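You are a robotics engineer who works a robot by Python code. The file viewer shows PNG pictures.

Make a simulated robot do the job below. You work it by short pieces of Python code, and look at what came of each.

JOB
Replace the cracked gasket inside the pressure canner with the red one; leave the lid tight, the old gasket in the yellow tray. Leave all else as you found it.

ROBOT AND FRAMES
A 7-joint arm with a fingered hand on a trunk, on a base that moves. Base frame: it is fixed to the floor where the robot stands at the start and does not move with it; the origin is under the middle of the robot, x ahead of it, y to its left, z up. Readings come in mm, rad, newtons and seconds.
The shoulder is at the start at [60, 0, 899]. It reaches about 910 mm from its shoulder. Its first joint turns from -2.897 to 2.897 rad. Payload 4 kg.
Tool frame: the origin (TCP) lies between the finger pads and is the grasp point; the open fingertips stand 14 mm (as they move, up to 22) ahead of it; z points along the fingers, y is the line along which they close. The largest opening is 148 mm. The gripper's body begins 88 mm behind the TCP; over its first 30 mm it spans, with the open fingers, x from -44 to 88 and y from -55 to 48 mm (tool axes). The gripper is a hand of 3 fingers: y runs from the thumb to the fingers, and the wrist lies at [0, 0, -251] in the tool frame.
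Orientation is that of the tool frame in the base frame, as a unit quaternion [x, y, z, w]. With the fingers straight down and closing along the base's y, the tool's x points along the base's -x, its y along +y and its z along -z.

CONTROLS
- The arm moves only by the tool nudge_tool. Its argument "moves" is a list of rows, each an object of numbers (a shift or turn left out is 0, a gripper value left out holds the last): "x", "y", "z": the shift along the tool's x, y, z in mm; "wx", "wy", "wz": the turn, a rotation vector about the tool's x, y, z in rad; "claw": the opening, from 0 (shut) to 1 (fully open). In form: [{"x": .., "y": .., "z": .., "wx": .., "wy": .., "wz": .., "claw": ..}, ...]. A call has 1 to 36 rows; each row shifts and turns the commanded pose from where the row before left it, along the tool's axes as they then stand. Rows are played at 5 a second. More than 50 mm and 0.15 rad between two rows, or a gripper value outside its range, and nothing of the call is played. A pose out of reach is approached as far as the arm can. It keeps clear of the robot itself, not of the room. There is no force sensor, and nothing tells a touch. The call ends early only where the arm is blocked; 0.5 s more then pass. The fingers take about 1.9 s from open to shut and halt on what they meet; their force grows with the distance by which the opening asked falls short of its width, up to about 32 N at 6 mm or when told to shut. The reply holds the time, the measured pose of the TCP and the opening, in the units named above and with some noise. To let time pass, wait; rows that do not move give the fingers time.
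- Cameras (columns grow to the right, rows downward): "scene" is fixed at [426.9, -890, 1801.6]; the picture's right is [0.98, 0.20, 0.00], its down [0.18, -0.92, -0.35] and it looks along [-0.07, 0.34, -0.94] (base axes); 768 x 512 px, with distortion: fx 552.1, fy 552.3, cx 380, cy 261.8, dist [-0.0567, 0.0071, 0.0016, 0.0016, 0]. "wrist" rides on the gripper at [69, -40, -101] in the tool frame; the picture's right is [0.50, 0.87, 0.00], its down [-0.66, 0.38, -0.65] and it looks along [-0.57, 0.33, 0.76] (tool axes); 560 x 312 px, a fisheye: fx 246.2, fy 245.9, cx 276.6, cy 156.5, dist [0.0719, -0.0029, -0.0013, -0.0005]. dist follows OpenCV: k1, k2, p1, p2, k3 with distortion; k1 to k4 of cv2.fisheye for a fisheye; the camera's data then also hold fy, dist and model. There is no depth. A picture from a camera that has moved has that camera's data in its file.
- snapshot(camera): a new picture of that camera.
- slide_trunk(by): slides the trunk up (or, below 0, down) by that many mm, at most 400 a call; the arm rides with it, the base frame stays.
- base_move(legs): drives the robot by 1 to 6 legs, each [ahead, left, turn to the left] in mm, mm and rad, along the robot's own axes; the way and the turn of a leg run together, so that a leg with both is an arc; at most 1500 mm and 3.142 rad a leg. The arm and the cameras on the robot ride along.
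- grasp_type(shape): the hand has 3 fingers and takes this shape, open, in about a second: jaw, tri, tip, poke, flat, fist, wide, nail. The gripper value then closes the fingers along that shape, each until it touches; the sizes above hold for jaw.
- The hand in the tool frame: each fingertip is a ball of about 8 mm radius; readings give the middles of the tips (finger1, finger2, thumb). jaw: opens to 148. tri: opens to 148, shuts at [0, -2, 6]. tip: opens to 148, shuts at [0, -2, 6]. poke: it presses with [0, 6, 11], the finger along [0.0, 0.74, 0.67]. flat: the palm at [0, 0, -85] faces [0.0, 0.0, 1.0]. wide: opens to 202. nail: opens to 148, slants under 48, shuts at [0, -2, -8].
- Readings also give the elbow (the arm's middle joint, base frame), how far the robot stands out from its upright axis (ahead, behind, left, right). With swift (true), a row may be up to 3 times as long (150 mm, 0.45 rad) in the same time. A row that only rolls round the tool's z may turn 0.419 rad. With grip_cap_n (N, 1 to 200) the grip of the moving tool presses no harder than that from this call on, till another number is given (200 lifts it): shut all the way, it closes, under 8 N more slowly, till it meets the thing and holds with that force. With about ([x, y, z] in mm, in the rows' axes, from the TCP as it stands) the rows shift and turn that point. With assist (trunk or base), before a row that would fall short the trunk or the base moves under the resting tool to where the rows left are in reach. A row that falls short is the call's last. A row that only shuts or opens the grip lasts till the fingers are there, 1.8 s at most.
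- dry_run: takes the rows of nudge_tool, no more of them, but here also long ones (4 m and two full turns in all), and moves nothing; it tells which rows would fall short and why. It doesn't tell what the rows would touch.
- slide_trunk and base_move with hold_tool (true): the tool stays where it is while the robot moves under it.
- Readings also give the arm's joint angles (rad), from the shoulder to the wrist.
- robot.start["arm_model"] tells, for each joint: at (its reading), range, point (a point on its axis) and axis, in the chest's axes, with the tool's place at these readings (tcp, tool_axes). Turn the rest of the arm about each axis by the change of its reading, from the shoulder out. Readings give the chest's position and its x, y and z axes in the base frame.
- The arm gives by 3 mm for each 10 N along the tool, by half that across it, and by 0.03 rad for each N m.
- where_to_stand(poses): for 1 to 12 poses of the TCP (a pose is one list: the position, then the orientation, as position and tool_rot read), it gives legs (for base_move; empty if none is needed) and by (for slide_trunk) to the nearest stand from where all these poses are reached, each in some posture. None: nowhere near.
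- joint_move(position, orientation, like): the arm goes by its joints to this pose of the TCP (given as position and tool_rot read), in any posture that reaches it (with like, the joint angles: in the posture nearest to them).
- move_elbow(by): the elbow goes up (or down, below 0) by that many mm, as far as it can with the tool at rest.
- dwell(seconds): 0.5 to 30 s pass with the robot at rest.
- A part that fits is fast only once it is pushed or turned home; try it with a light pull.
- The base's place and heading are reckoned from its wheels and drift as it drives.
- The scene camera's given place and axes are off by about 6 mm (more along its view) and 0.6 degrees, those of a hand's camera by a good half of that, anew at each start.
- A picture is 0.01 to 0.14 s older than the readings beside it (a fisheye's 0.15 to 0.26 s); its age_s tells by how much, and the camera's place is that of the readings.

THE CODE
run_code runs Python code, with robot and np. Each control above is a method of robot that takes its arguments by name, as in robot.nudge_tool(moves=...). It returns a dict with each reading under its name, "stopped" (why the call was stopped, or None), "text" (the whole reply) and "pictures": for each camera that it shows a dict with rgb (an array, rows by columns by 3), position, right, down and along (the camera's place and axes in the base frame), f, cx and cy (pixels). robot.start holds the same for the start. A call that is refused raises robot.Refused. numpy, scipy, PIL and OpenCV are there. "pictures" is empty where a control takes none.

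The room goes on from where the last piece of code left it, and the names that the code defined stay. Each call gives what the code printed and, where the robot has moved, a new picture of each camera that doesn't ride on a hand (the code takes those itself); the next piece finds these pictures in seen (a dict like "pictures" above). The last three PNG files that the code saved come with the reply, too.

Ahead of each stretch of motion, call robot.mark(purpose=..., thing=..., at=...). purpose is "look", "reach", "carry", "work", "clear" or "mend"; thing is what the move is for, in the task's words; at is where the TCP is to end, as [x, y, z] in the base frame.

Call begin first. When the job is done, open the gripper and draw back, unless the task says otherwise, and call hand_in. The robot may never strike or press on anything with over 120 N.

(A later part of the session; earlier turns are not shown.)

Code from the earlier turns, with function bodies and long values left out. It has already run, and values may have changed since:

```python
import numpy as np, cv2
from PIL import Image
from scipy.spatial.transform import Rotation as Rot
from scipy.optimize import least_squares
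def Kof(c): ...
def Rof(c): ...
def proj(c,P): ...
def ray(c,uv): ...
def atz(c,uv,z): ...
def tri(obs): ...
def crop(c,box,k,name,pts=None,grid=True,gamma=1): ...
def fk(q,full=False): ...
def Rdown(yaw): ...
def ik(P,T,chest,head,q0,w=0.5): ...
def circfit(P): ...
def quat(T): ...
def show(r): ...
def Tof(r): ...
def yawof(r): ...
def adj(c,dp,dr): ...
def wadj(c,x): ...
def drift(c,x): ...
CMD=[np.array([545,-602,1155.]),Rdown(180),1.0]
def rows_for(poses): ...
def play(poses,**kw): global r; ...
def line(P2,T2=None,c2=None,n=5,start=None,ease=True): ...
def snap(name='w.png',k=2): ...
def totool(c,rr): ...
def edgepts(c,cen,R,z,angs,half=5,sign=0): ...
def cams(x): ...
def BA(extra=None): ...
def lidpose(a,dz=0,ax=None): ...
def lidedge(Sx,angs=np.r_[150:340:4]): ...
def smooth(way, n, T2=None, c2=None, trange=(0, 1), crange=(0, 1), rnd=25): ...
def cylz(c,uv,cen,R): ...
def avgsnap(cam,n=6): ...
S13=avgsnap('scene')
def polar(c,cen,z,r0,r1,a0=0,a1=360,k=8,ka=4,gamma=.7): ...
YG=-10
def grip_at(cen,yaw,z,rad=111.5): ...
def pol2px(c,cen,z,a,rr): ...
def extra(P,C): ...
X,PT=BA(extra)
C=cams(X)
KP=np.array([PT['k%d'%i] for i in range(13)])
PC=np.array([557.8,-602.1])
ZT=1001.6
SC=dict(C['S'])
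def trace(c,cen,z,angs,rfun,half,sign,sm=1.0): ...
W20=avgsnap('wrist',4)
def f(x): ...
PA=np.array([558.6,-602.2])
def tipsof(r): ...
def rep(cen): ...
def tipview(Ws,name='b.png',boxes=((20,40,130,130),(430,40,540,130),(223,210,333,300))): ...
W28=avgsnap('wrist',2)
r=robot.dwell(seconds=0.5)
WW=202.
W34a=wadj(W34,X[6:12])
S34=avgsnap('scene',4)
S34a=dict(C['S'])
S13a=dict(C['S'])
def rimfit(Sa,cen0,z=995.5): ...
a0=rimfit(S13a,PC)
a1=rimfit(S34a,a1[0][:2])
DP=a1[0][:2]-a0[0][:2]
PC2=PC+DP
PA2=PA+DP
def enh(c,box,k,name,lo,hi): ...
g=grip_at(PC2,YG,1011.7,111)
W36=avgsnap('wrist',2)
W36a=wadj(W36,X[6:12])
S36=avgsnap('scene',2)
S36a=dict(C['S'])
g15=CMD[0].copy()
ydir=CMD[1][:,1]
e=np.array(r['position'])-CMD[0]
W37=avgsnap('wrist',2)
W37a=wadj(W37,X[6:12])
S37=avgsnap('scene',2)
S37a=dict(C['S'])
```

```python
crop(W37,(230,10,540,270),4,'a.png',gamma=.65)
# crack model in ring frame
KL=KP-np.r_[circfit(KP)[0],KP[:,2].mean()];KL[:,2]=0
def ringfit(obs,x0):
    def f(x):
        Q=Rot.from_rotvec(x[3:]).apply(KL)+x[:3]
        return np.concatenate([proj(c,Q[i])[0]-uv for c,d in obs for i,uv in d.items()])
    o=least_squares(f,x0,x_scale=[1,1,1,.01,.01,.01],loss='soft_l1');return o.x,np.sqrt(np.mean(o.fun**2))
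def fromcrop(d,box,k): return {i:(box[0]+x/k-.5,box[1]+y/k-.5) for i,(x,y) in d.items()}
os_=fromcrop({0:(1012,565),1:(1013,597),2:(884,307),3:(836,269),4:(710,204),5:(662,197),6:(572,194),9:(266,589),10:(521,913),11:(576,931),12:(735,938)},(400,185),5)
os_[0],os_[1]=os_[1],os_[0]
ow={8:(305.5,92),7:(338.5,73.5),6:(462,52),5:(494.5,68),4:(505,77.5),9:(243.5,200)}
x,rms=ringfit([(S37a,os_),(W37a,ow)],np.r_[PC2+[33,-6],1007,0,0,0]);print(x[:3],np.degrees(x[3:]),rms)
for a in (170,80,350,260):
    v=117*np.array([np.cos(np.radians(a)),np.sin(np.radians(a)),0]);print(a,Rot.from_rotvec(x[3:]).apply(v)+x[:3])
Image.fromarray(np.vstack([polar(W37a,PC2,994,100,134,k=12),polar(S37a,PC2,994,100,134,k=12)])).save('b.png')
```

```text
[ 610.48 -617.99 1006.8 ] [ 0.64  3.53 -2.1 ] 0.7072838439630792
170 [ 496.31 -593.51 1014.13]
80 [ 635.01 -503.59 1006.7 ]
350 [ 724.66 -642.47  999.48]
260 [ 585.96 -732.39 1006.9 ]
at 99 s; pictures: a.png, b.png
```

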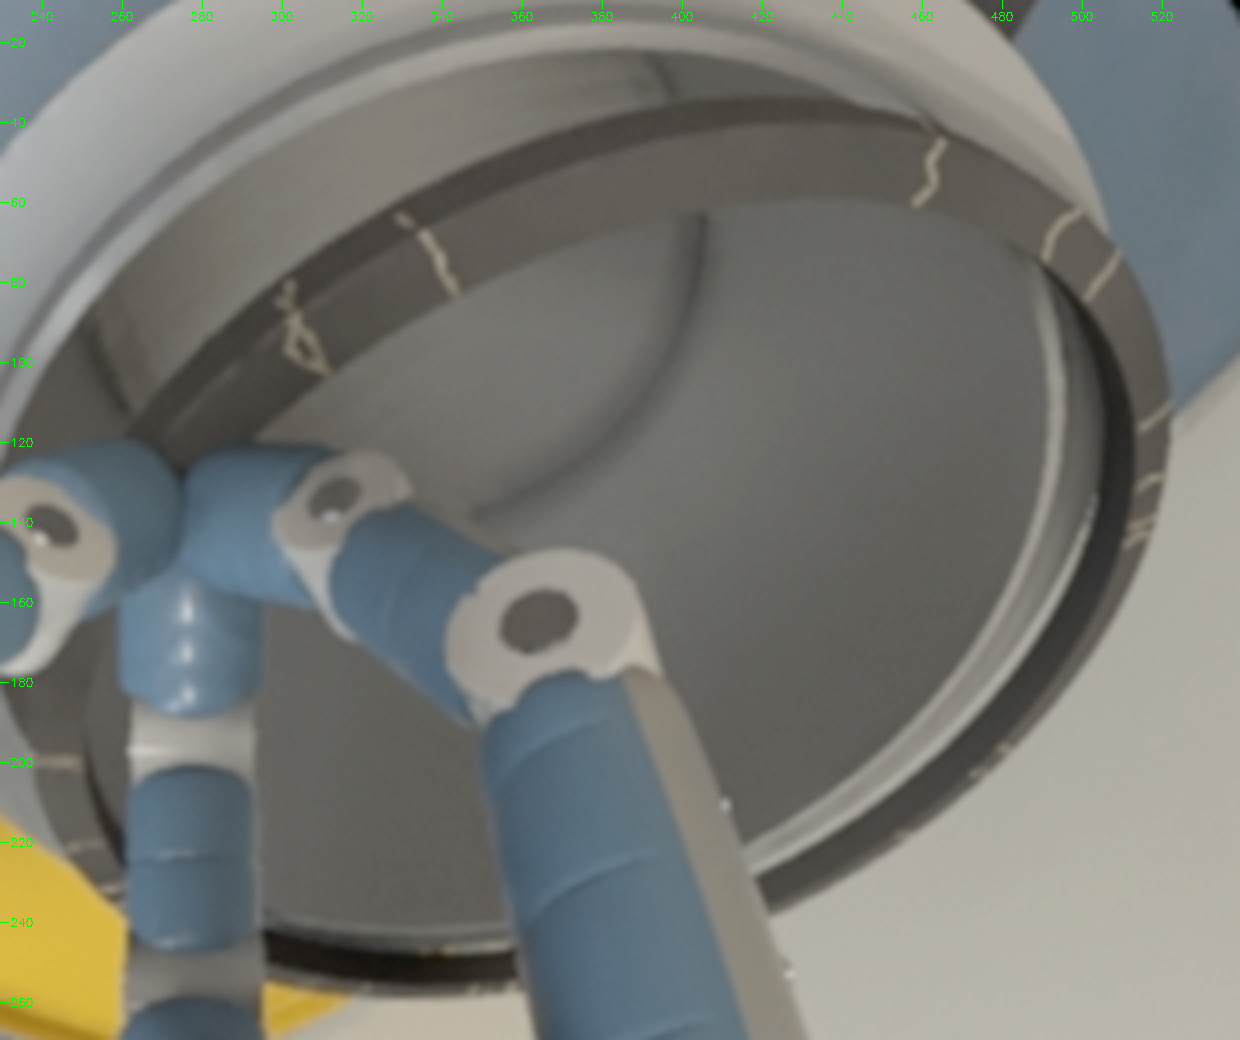

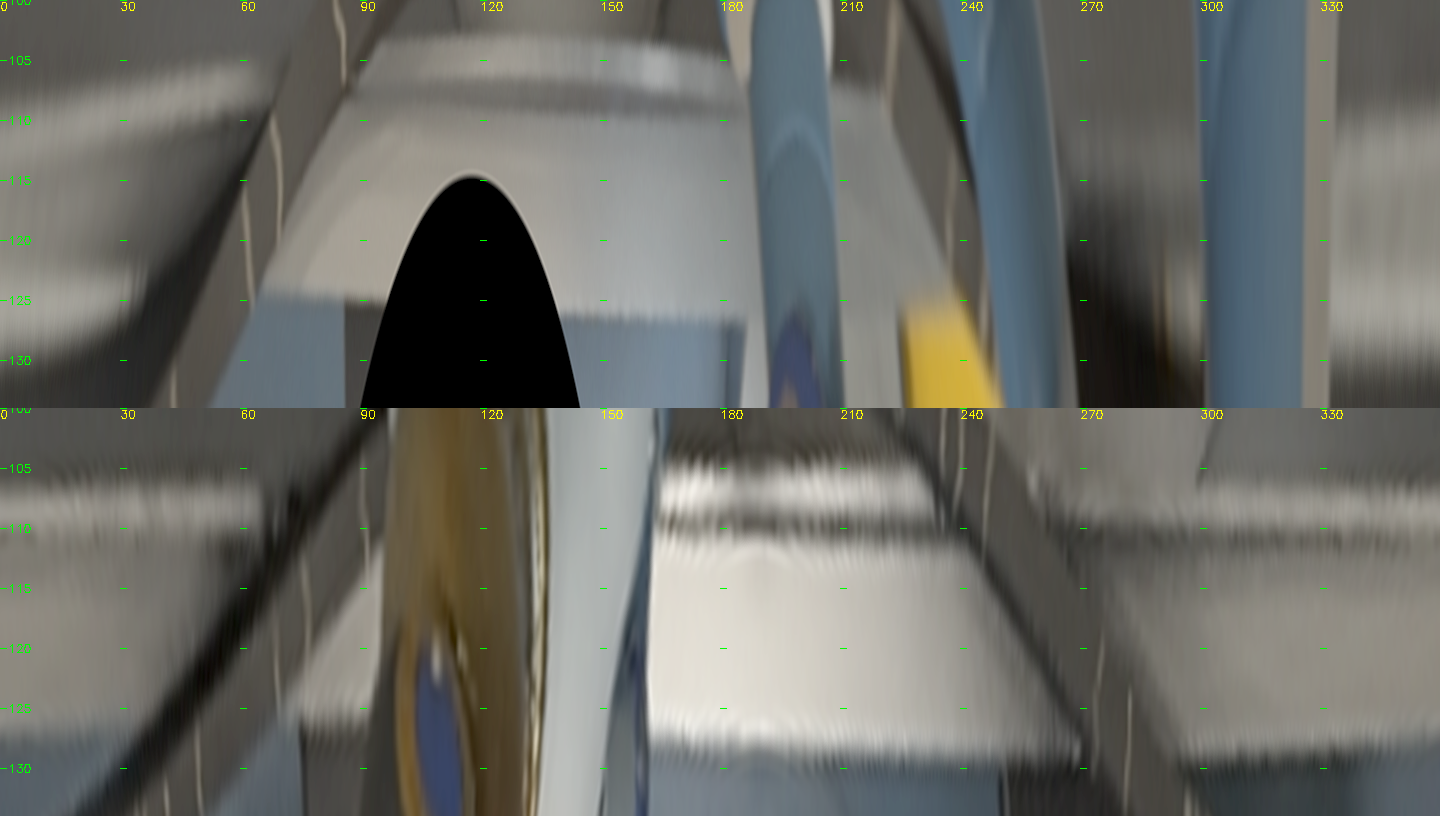

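```python
P0=CMD[0].copy();ydir=CMD[1][:,1];P1=P0+3*ydir
robot.mark(purpose='mend',thing='cracked gasket: pinch deeper',at=[P1[0],P1[1],1012.5])
play([(P0+1.5*ydir+[0,0,-2],CMD[1],None),(P1+[0,0,-4],CMD[1],None),(P1+[0,0,-4],CMD[1],31/WW)])
T12=Rdown(-12)
play([(np.r_[P1[:2],z],T12,None) for z in (1020,1015,1012.5,1012.5)]);rep(PC2);r38=r
W38=avgsnap('wrist',2);W38a=wadj(W38,X[6:12]);crop(W38,(180,20,540,270),4,'w.png',gamma=.65,pts=proj(W38a,tipsof(r)))
S38=avgsnap('scene',2);S38a=dict(C['S']);S38a['rgb']=S38['rgb'];crop(S38,(400,185,630,400),5,'a.png',gamma=.7)
```

```text
{'time_s': 100.4, 'position': [508.0, -594.2, 1022.6], 'width': 30.9, 'joint angles': [-0.424, 0.459, -0.229, 1.581, 0.11, 1.114, 0.07], 'stopped': None} yaw -9.98 tilt [0. 0.]
  err [-0.09 -0.26 -1.1 ] rot err deg [0.   0.   0.02]
{'time_s': 101.2, 'position': [507.6, -594.1, 1012.3], 'width': 31.3, 'joint angles': [-0.428, 0.469, -0.232, 1.6, 0.117, 1.086, 0.101], 'stopped': None} yaw -11.93 tilt [-0.09 -0.07]
  err [-0.49 -0.16 -0.2 ] rot err deg [-0.07  0.09  0.07]
tips tool [[20.5, 12.2, 6.0], [-19.4, 12.0, 6.0], [0.0, -22.3, 5.5]] r [23.86 22.81 22.3 ] 
 z [1006.25 1006.32 1006.83] rad [64.7  66.23 96.76]
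at 101 s; pictures: scene, w.png, a.png
```

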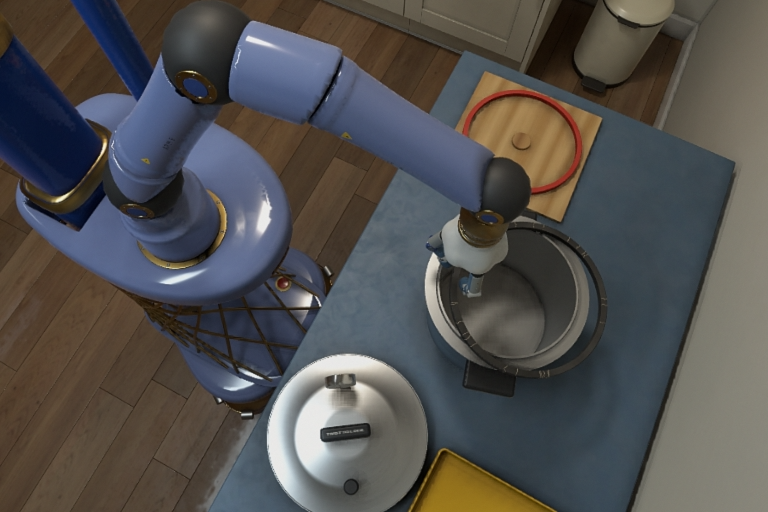

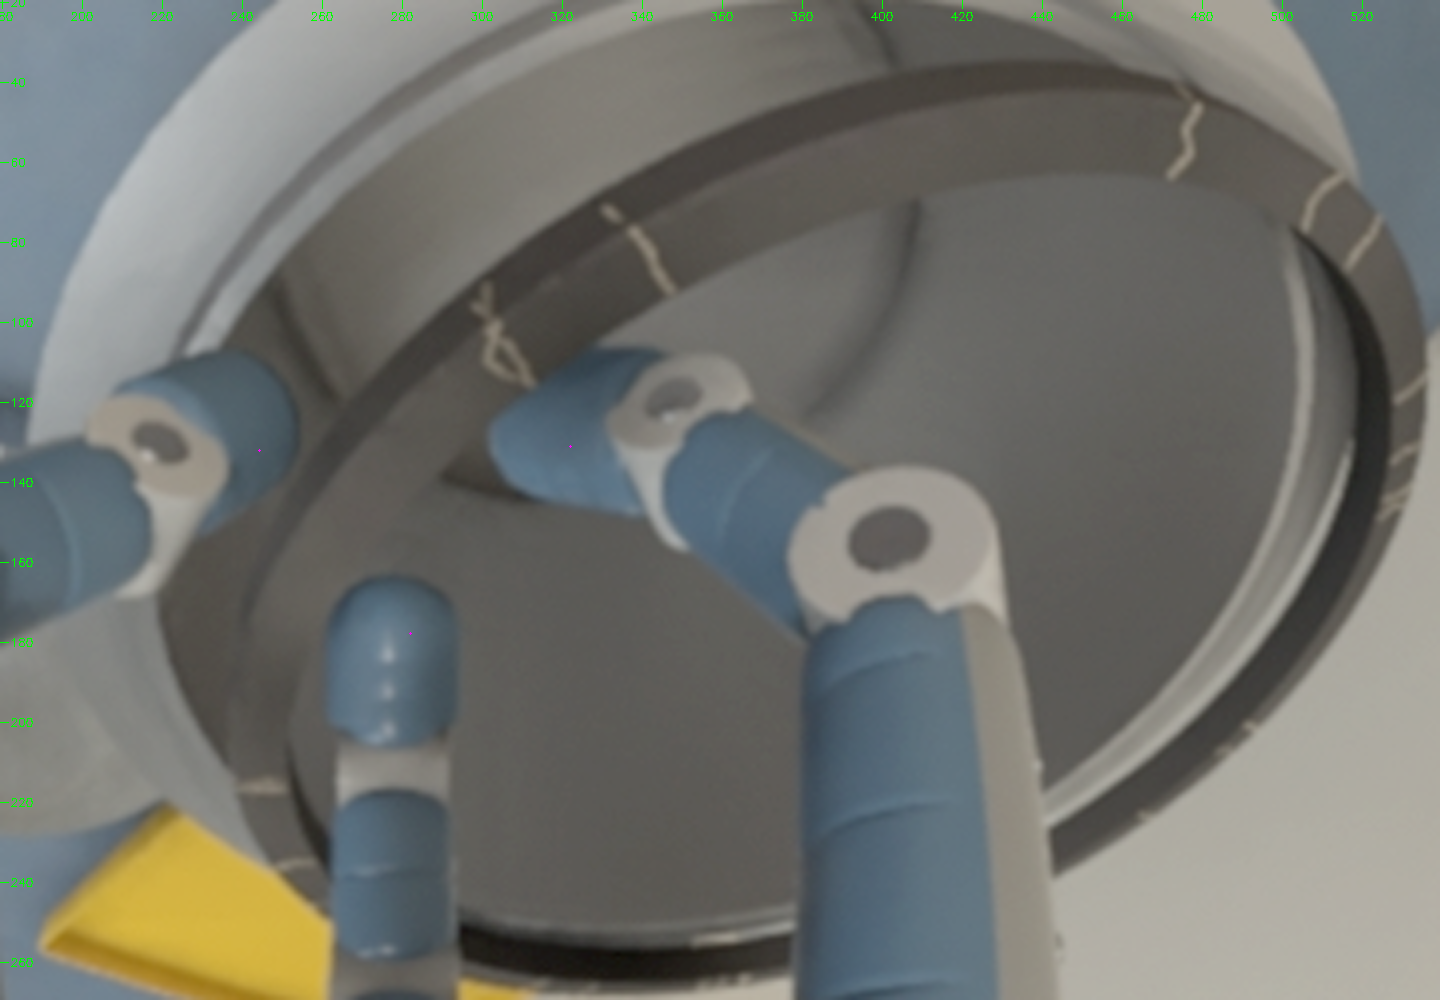

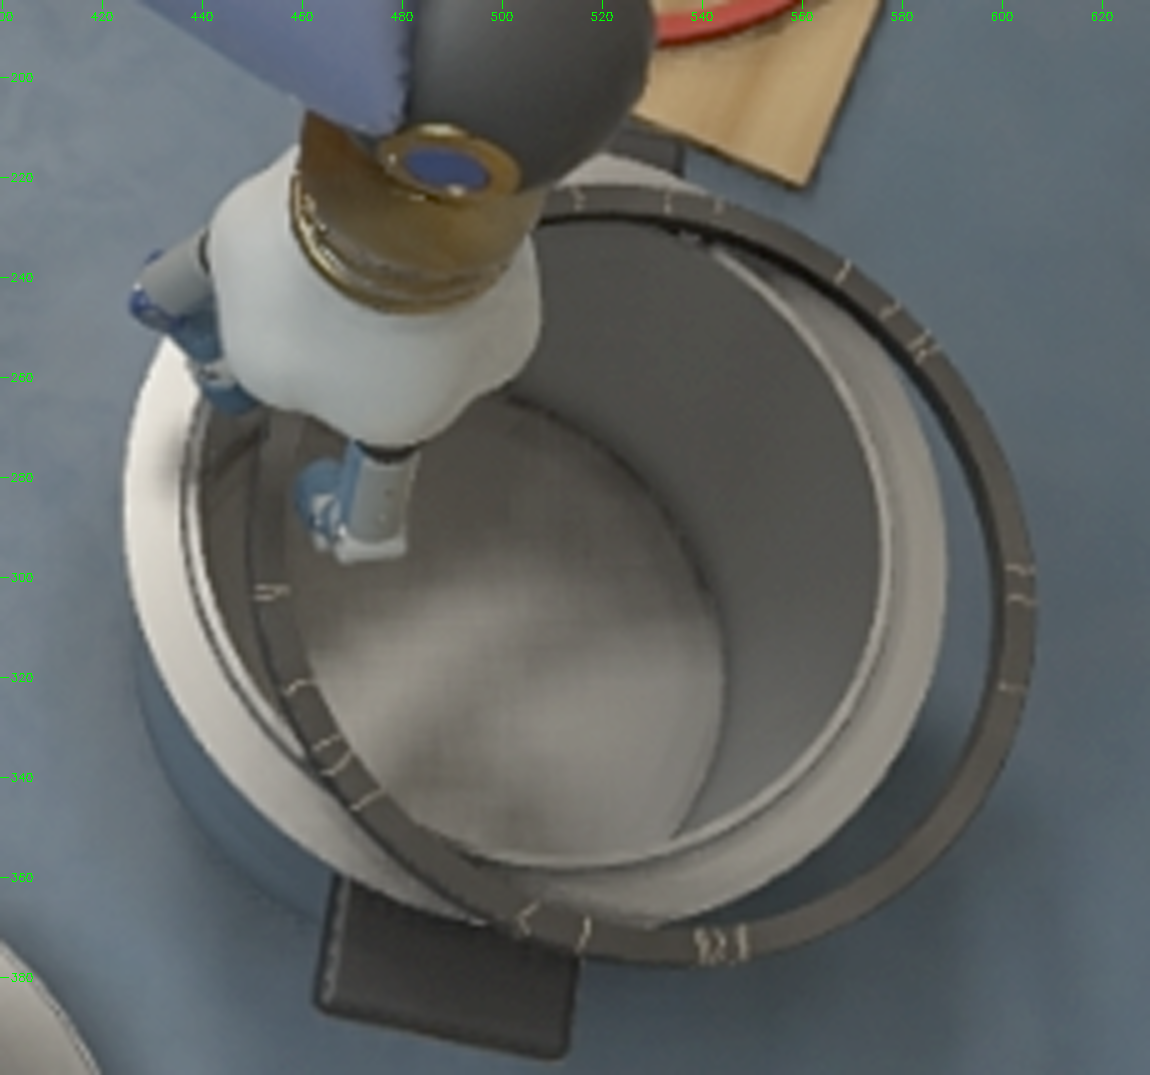

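```python
os_=fromcrop({1:(1020,569),0:(1020,600),2:(891,310),3:(843,270),4:(718,206),5:(668,200),6:(579,197),9:(271,592),10:(528,916),11:(585,934),12:(742,941)},(400,185),5)
ow={8:(306.5,109),7:(343.5,85),6:(476,55),5:(509,70),4:(520.5,79.5),9:(244.5,216)}
x,rms=ringfit([(S38a,os_),(W38a,ow)],np.r_[PC2+[33,-6],1007,0,0,0]);print(x[:3],np.degrees(x[3:]),rms)
v=117*np.array([np.cos(np.radians(168)),np.sin(np.radians(168)),0]);near=Rot.from_rotvec(x[3:]).apply(v)+x[:3];print(near,Tof(r).T@(near-r['position']))
if 1008.5<near[2]<1015:
    g=CMD[0].copy()
    play([(g,CMD[1],0.0),(g,CMD[1],None)],grip_cap_n=26);rep(PC2);r39=r
    W39=avgsnap('wrist',2);crop(W39,(180,20,540,270),4,'a.png',gamma=.65)
    robot.mark(purpose='carry',thing='cracked gasket',at=[545,-965,845])
    play([(g+[0,0,h],CMD[1],None) for h in (2,6,12,19,26,32,35,35)]);rep(PC2);r40=r
    W40=avgsnap('wrist',2);W40a=wadj(W40,X[6:12]);crop(W40,(180,20,540,270),4,'w.png',gamma=.65)
    S40=avgsnap('scene',2);S40a=dict(C['S']);S40a['rgb']=S40['rgb'];crop(S40,(400,185,630,400),5,'b.png',gamma=.7)
```

```text
[ 612.9  -618.47 1004.61] [ 0.79  4.12 -1.74] 1.002960115291549
[ 499.56 -590.74 1013.16] [ 1.63 -8.56 -0.85]
{'time_s': 102.7, 'position': [507.8, -594.0, 1012.0], 'width': 8.6, 'joint angles': [-0.428, 0.469, -0.232, 1.6, 0.117, 1.084, 0.099], 'stopped': None} yaw -11.77 tilt [-0.09 -0.07]
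  err [-0.29 -0.06 -0.5 ] rot err deg [-0.07  0.09  0.23]
tips tool [[7.2, 3.8, 6.5], [-4.9, 4.0, 6.9], [-0.2, -20.2, 5.8]] r [ 8.14  6.33 20.2 ] 
 z [1005.48 1005.1  1006.23] rad [70.61 70.63 94.48]
{'time_s': 104.5, 'position': [508.4, -592.8, 1046.7], 'width': 10.5, 'joint angles': [-0.426, 0.435, -0.234, 1.539, 0.105, 1.182, 0.108], 'stopped': None} yaw -11.77 tilt [-0.09 -0.07]
  err [ 0.31  1.14 -0.8 ] rot err deg [-0.07  0.09  0.23]
tips tool [[6.6, 2.7, 5.6], [-3.7, 3.5, 5.3], [0.1, -15.9, 4.3]] r [ 7.13  5.09 15.9 ] 
 z [1041.09 1041.4  1042.42] rad [71.42 70.57 89.81]
at 105 s; pictures: scene, a.png, w.png, b.png
```

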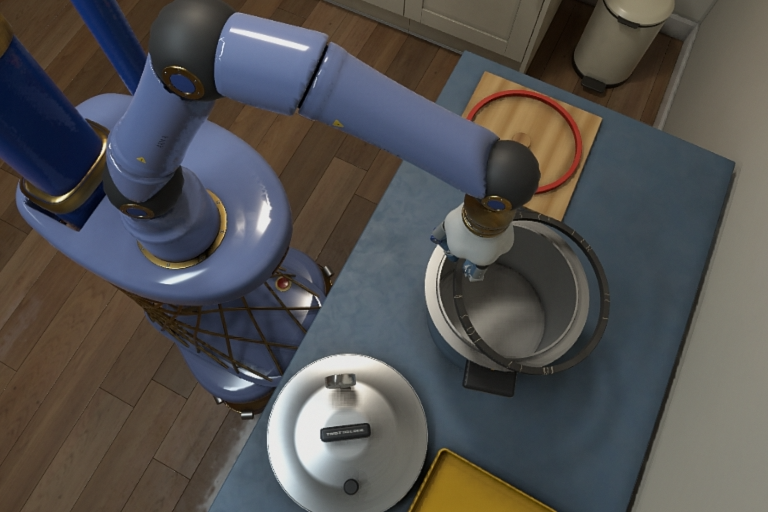

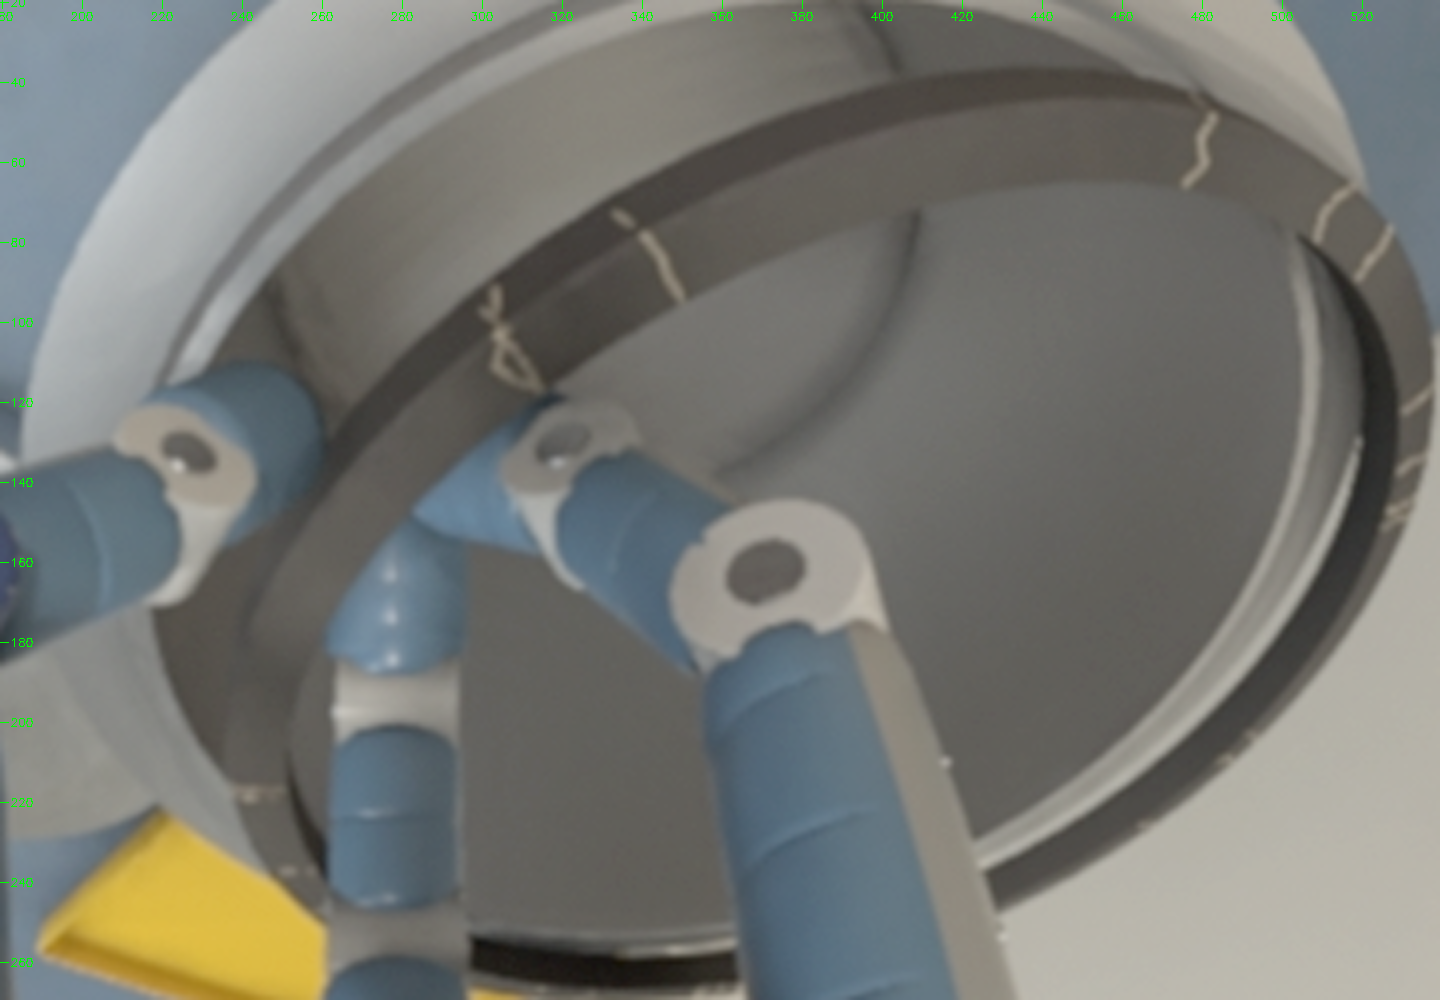

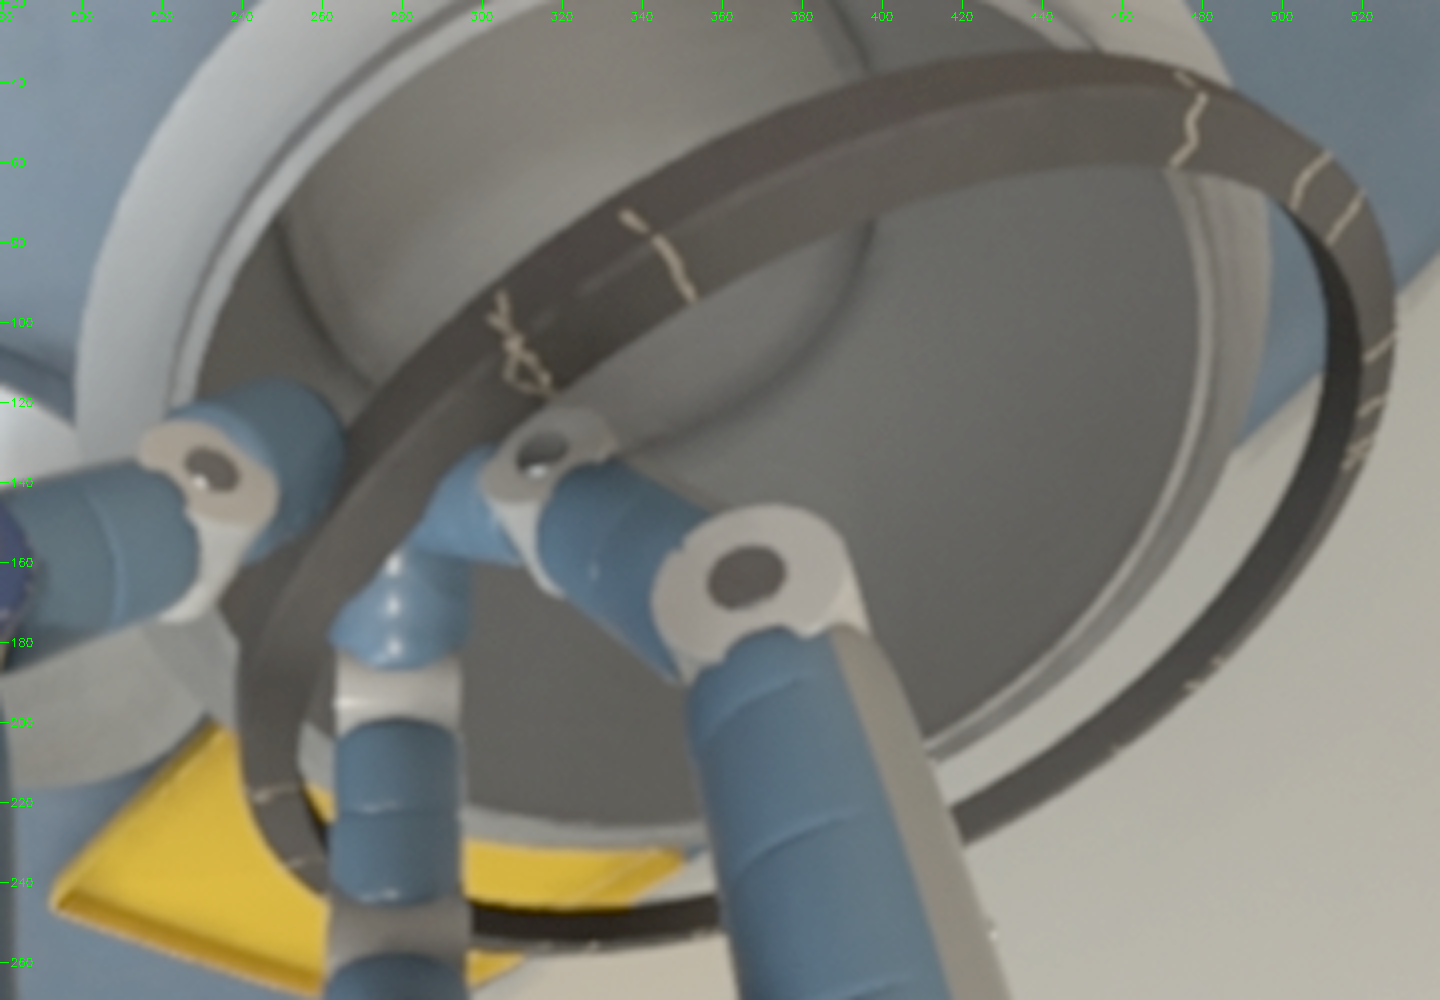

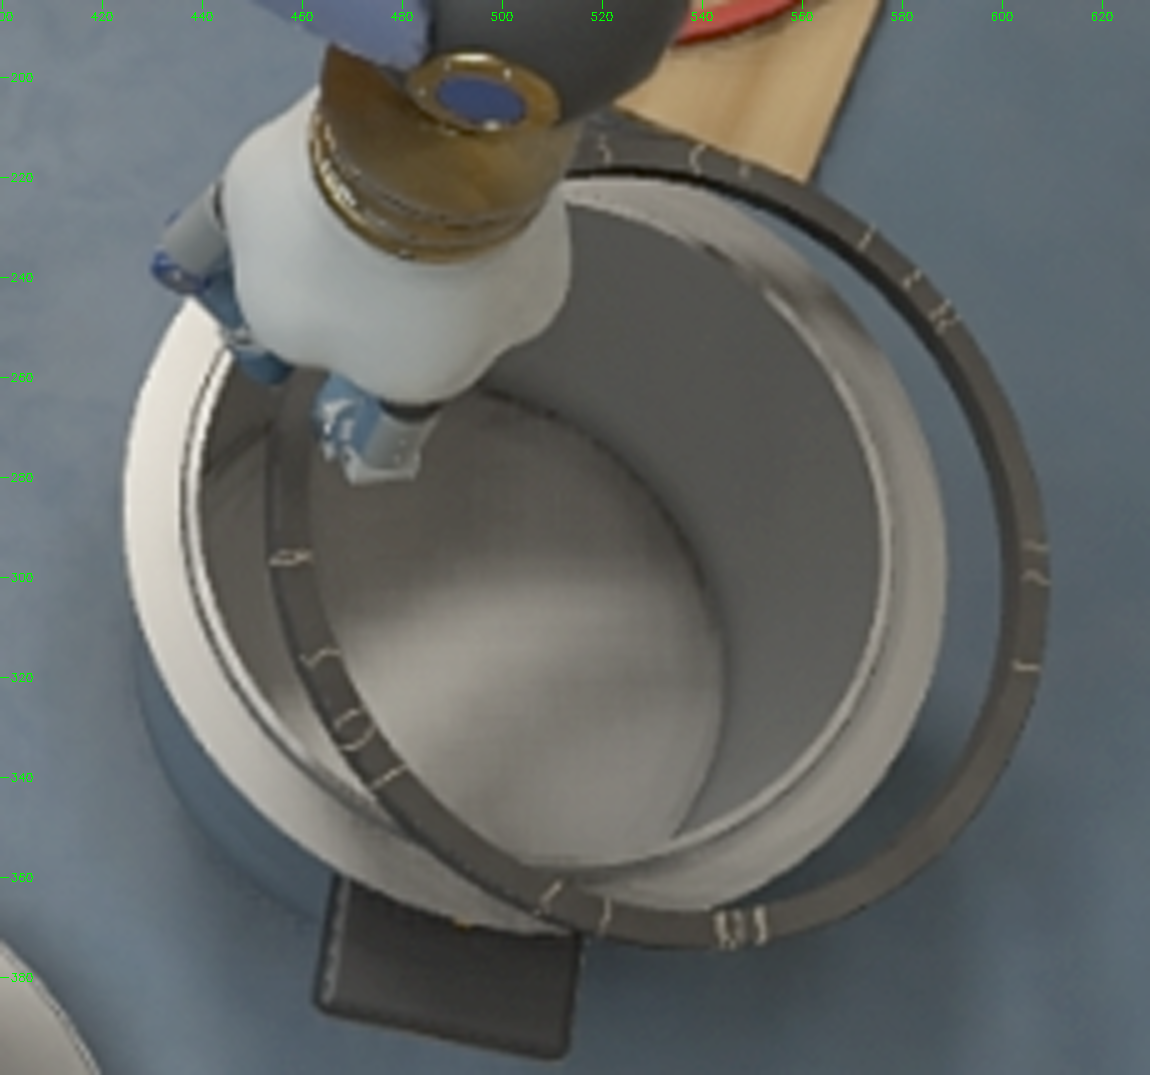

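```python
os_=fromcrop({1:(1035,547),0:(1036,578),2:(914,281),3:(869,238),4:(746,168),5:(697,158),6:(604,151),9:(291,557),10:(551,897),11:(605,914),12:(759,926)},(400,185),5)
ow=fromcrop({8:(528,372),7:(677,268),6:(1191,132),5:(1310,180),4:(1345,218),3:(1381,346),2:(1370,406),1:(1217,665),0:(1197,685),9:(268,793)},(180,20),4)
x,rms=ringfit([(S40a,os_),(W40a,ow)],np.r_[PC2+[33,-6],1027,0,0,0]);print(x[:3],np.degrees(x[3:]),rms)
for a in (168,78,348,258,60,280):
    v=117*np.array([np.cos(np.radians(a)),np.sin(np.radians(a)),0]);q=Rot.from_rotvec(x[3:]).apply(v)+x[:3];print(a,q,np.linalg.norm(q[:2]-PC2),Tof(r).T@(q-r['position']))
```

```text
[ 612.63 -617.67 1031.48] [ 2.56 10.25 -1.7 ] 0.9327913553604978
168 [ 500.88 -590.45 1052.92] 81.74085470535088 [ 0.76 -7.85 -6.21]
78 [ 640.4  -504.01 1031.93] 118.7248500481242 [113.87 111.14  14.46]
348 [ 724.38 -644.89 1010.04] 148.38589561848744 [ -6.89 222.11  36.39]
258 [ 584.86 -731.32 1031.03] 124.59306649902602 [-119.99  103.13   15.72]
60 [ 673.57 -517.99 1025.28] 128.30408458081274 [106.96 146.47  21.07]
280 [ 628.75 -733.24 1023.03] 135.17747827059034 [-112.91  146.49   23.66]
at 105 s; pictures: none, as the robot has not moved
```

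```python
def Rtilt(yaw,t): return Rdown(yaw)@Rot.from_euler('x',-t,degrees=True).as_matrix()
print(Rtilt(0,7))
TC=np.array([631,-1032.]);YT=-56
gt=grip_at(TC,YT+1.5,900,109)
P0=CMD[0].copy()
ps=smooth([P0+[3,-12,22],(545,-800,1068),gt+[-3,20,120],gt],26,Rtilt(YT,7),trange=(0.05,.75),rnd=45)
rows,_=rows_for(ps);print(robot.dry_run(moves=rows)['text'])
print(np.array([np.r_[p_[0],(p_[0]+p_[1]@[0,110,16])] for p_ in ps])[::2])
```

```text
[[ 0.    0.99  0.12]
 [ 1.    0.    0.  ]
 [ 0.    0.12 -0.99]]
every row is in reach
fingertips at the last pose, as now bent (base frame): [[575.0, -943.0, 895.0], [566.0, -948.0, 895.0], [559.0, -930.0, 894.0]]
[[  508.97  -598.25  1050.45   616.57  -621.13  1034.45]
 [  511.95  -613.02  1060.25   618.36  -641.37  1045.1 ]
 [  516.72  -638.32  1068.42   620.81  -674.76  1054.58]
 [  523.29  -675.72  1068.96   623.88  -721.39  1056.69]
 [  530.91  -719.38  1068.62   626.73  -774.73  1058.1 ]
 [  539.2   -766.85  1067.98   629.08  -831.66  1059.28]
 [  547.33  -815.    1060.43   630.44  -888.49  1053.52]
 [  554.84  -861.56  1044.03   630.84  -942.5   1038.77]
 [  561.46  -903.04  1024.24   630.65  -989.96  1020.42]
 [  565.07  -925.83   993.38   628.43 -1017.12   990.68]
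 [  566.28  -933.79   956.82   628.43 -1025.92   954.34]
 [  567.04  -938.83   926.61   629.18 -1030.96   924.14]
 [  567.55  -942.25   906.06   629.7  -1034.38   903.58]]
at 105 s; pictures: scene
```

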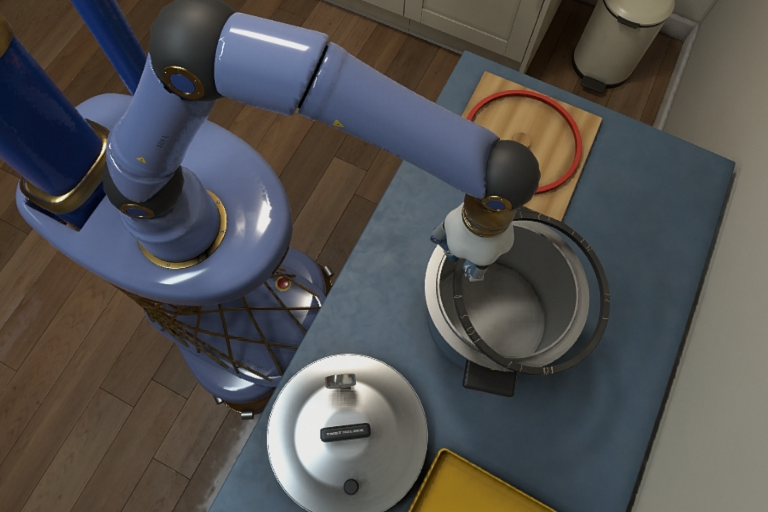

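```python
robot.mark(purpose='carry',thing='cracked gasket to the yellow tray',at=[gt[0],gt[1],842])
play(ps+[(ps[-1][0],ps[-1][1],None)]);rep(TC);r41=r
W41=avgsnap('wrist',2);W41a=wadj(W41,X[6:12]);crop(W41,(0,0,560,312),2,'w.png',gamma=.8);crop(W41,(200,0,560,300),4,'a.png',gamma=.7)
```

```text
{'time_s': 110.1, 'position': [567.6, -943.4, 899.9], 'width': 10.6, 'joint angles': [0.14, 1.07, -0.361, 0.904, 0.302, 1.096, 0.279], 'stopped': None} yaw -55.86 tilt [ 4.06 -5.81]
  err [-0.1  -0.14 -0.1 ] rot err deg [-0.04 -0.14  0.15]
tips tool [[6.6, 2.7, 5.6], [-3.7, 3.5, 5.3], [0.1, -15.9, 4.3]] r [ 7.13  5.09 15.9 ] 
 z [894.69 895.07 893.67] rad [105.61 104.98 124.19]
at 110 s; pictures: scene, w.png, a.png
```

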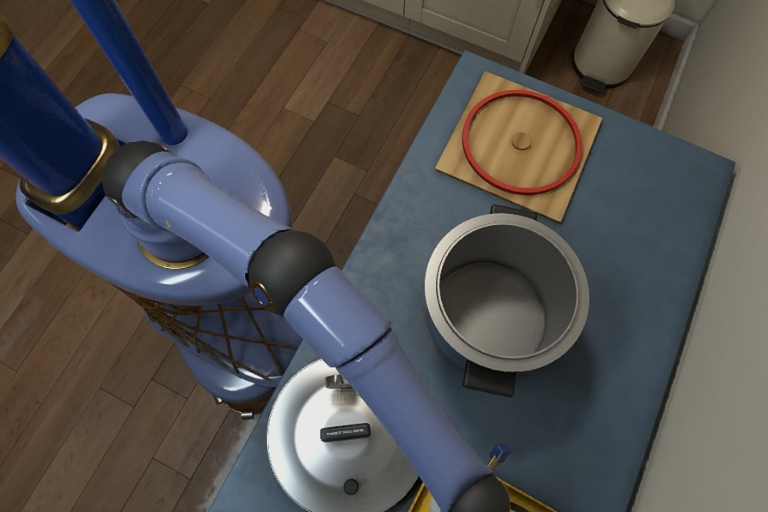

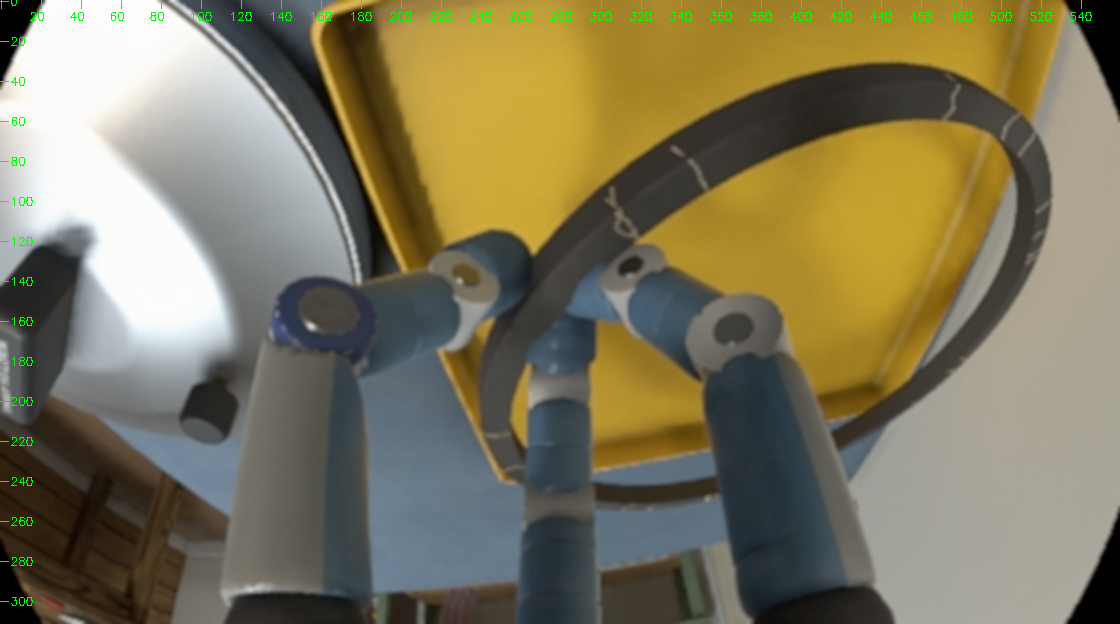

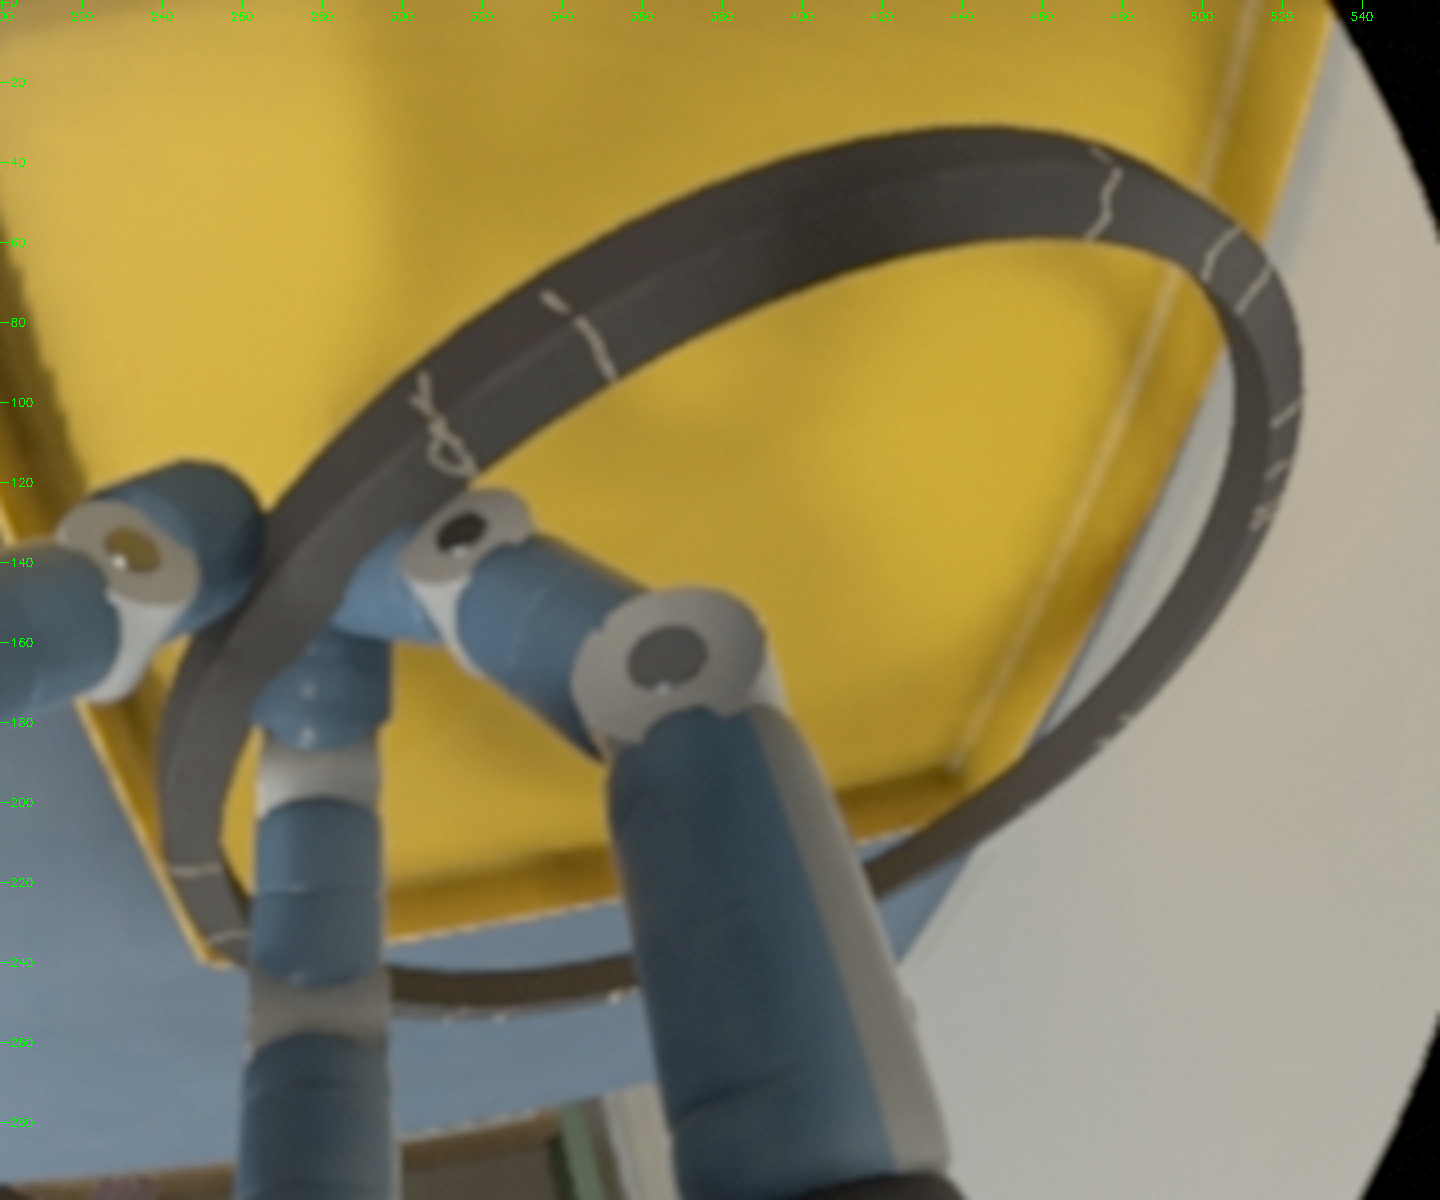

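```python
ow=fromcrop({8:(452,452),7:(597,348),6:(1106,207),5:(1219,250),4:(1255,289),3:(1286,415),2:(1277,470),1:(1127,720),0:(1106,741),9:(195,870)},(200,0),4)
T=Tof(r);x,rms=ringfit([(W41a,ow)],np.r_[630,-1034,898,0,0,-.8]);print(x[:3],np.degrees(x[3:]),rms);n=Rot.from_rotvec(x[3:]).apply([0,0,1]);print('normal',n)
walls={'near':[(163,50),(185,100),(220,177),(249,238)],'right':[(298,235),(352,225.5),(412,210),(428,206)],'far':[(530,12),(516,57),(500,97),(462,180)],'left':[(160,10),(168,3)]}
for k,v in walls.items():
    P=atz(W41a,v,841.4)
    if k=='left': P=np.r_[atz(SC,[(452,452.5),(556,511)],841.4)]
    d=(P[-1]-P[0])[:2];d/=np.linalg.norm(d);print(k,P[[0,-1],:2].ravel(),np.degrees(np.arctan2(d[1],d[0])),'dist',abs(d[0]*(x[1]-P[:,1].mean())-d[1]*(x[0]-P[:,0].mean())))
print(atz(W41a,[(438.5,191)],819),atz(W41a,[(438.5,191)],824))
```

```text
[  628.39 -1034.42   891.96] [  4.07   3.82 -45.53] 0.40670798263498775
normal [ 0.03 -0.09  1.  ]
near [  525.17  -876.35   451.1  -1109.8 ] -107.60199104001654 dist 145.54647860008689
right [  507.16 -1141.32   687.78 -1197.64] -17.319675229047306 dist 138.66983467912232
far [  800.09  -956.52   738.9  -1165.66] -106.3073893589602 dist 141.56497625977056
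left [ 553.23 -858.25  733.78 -916.49] -17.87892542986412 dist 144.58874347350405
[[  717.99 -1212.51   819.  ]] [[  714.44 -1202.21   824.  ]]
at 110 s; pictures: none, as the robot has not moved
```

```python
P0=CMD[0].copy();P1=np.r_[P0[:2]+[0.5,1.5],843]
play(line(P1,None,None,n=7));rep(TC)
robot.mark(purpose='clear',thing='cracked gasket',at=[P1[0],P1[1],930])
play([(P1,CMD[1],36/WW)],grip_cap_n=200)
play(line(P1+[-8,12,80],None,None,n=6));r42=r
W42=avgsnap('wrist',2);W42a=wadj(W42,X[6:12]);crop(W42,(0,0,560,312),2,'w.png',gamma=.8)
```

```text
{'time_s': 111.8, 'position': [567.7, -939.2, 842.8], 'width': 10.6, 'joint angles': [0.122, 1.152, -0.382, 0.934, 0.354, 0.995, 0.26], 'stopped': None} yaw -55.86 tilt [ 4.09 -5.92]
  err [-0.5   2.56 -0.2 ] rot err deg [-0.14 -0.17  0.15]
tips tool [[6.6, 2.7, 5.6], [-3.7, 3.5, 5.3], [0.1, -15.9, 4.3]] r [ 7.13  5.09 15.9 ] 
 z [837.59 837.98 836.54] rad [109.13 108.27 127.57]
{'time_s': 113.9, 'position': [567.7, -939.2, 843.3], 'width': 37.0, 'joint angles': [0.122, 1.15, -0.382, 0.935, 0.354, 0.993, 0.26], 'stopped': None} yaw -55.86 tilt [ 4.09 -5.92]
  err [-0.5   2.56  0.3 ] rot err deg [-0.14 -0.17  0.15]
{'time_s': 115.6, 'position': [558.4, -929.4, 923.7], 'width': 36.6, 'joint angles': [0.091, 0.986, -0.401, 1.007, 0.321, 1.087, 0.267], 'stopped': None} yaw -55.86 tilt [ 4.09 -5.92]
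  err [-1.8   0.36  0.7 ] rot err deg [-0.14 -0.17  0.15]
at 116 s; pictures: scene, w.png
```

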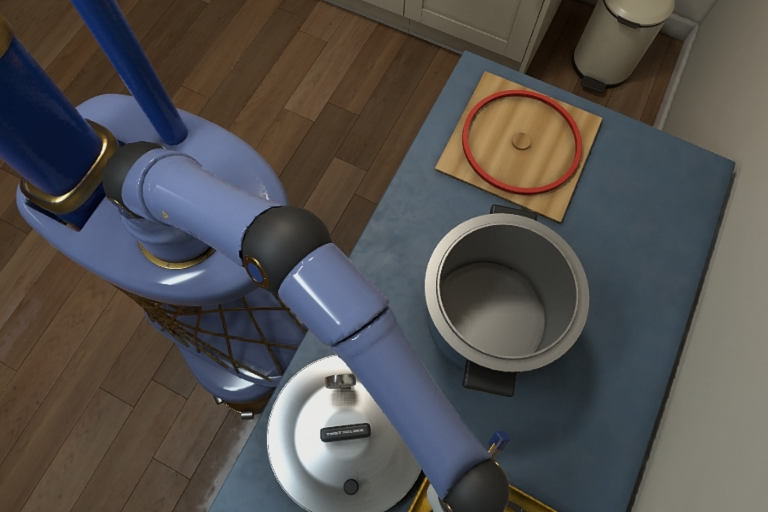

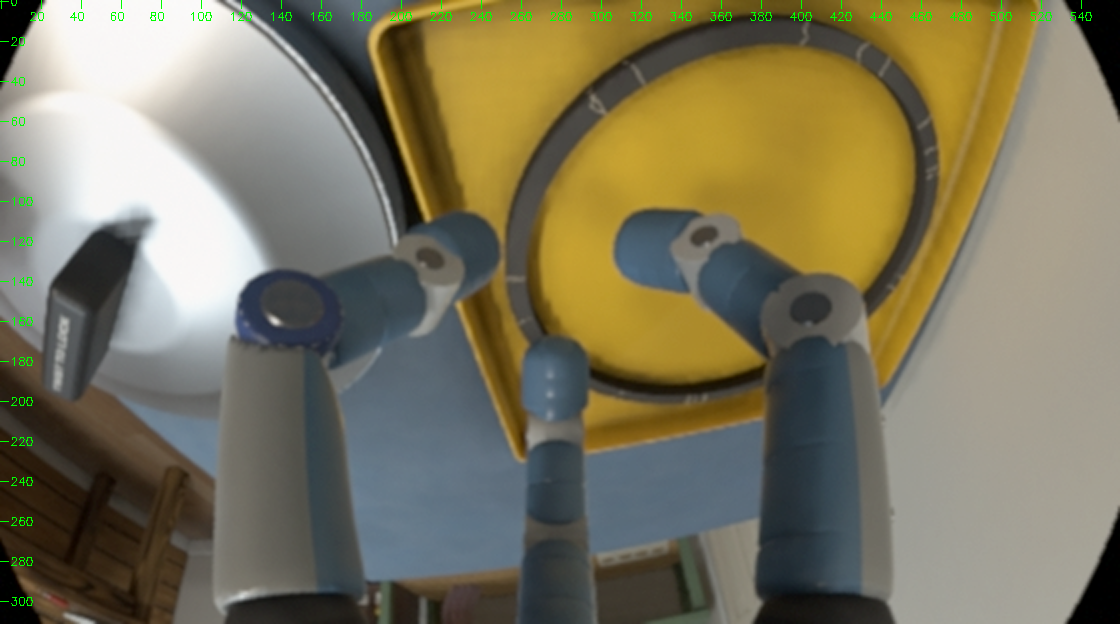

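```python
RR=np.array([604.2,-229.5]);YR=-15
g=grip_at(RR,YR,880,111)
robot.mark(purpose='reach',thing='red gasket',at=[g[0],g[1],832])
r=robot.grasp_type(shape='nail');CMD[2]=1.0;WW=148.
ps=smooth([(520,-880,1010),(455,-720,1062),(440,-450,1055),g+[-12,-25,85],g],28,Rdown(YR),32/WW,trange=(0.0,.7),crange=(0.1,.6),rnd=50)
print(np.array([np.r_[p_[0],np.linalg.norm(p_[0][:2]-PC2)] for p_ in ps])[::2])
play(ps+[(g,ps[-1][1],None)]);rep(RR);r43=r
W43=avgsnap('wrist',3);W43a=wadj(W43,X[6:12]);crop(W43,(0,0,560,312),2,'w.png',gamma=.8);crop(W43,(170,60,400,230),6,'a.png',gamma=.7,pts=proj(W43a,tipsof(r)))
```

```text
[[ 556.3  -924.93  931.45  319.09]
 [ 543.31 -908.85  959.57  304.39]
 [ 524.4  -882.14  996.8   281.1 ]
 [ 501.02 -833.29 1025.18  240.19]
 [ 474.18 -767.21 1046.66  192.71]
 [ 454.13 -691.18 1060.52  152.35]
 [ 448.63 -605.39 1059.03  132.34]
 [ 443.77 -517.87 1056.76  163.5 ]
 [ 444.56 -433.82 1046.58  220.29]
 [ 458.31 -358.73 1018.36  276.74]
 [ 471.94 -290.76  991.09  334.3 ]
 [ 483.24 -238.08  962.1   381.44]
 [ 490.88 -213.59  923.03  403.39]
 [ 495.57 -203.7   889.97  412.03]]
{'time_s': 122.6, 'position': [496.8, -200.6, 879.3], 'width': 30.6, 'joint angles': [-0.977, 1.023, -0.049, 1.012, 0.045, 1.11, 0.923], 'stopped': None} yaw -14.95 tilt [-0.02 -0.16]
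  err [-0.18  0.17 -0.7 ] rot err deg [-0.16  0.02  0.05]
tips tool [[20.3, 12.2, -8.5], [-18.9, 11.9, -8.3], [0.1, -22.5, -7.9]] r [23.68 22.33 22.5 ] 
 z [887.75 887.66 887.19] rad [101.13 101.06 133.72]
at 123 s; pictures: scene, w.png, a.png
```

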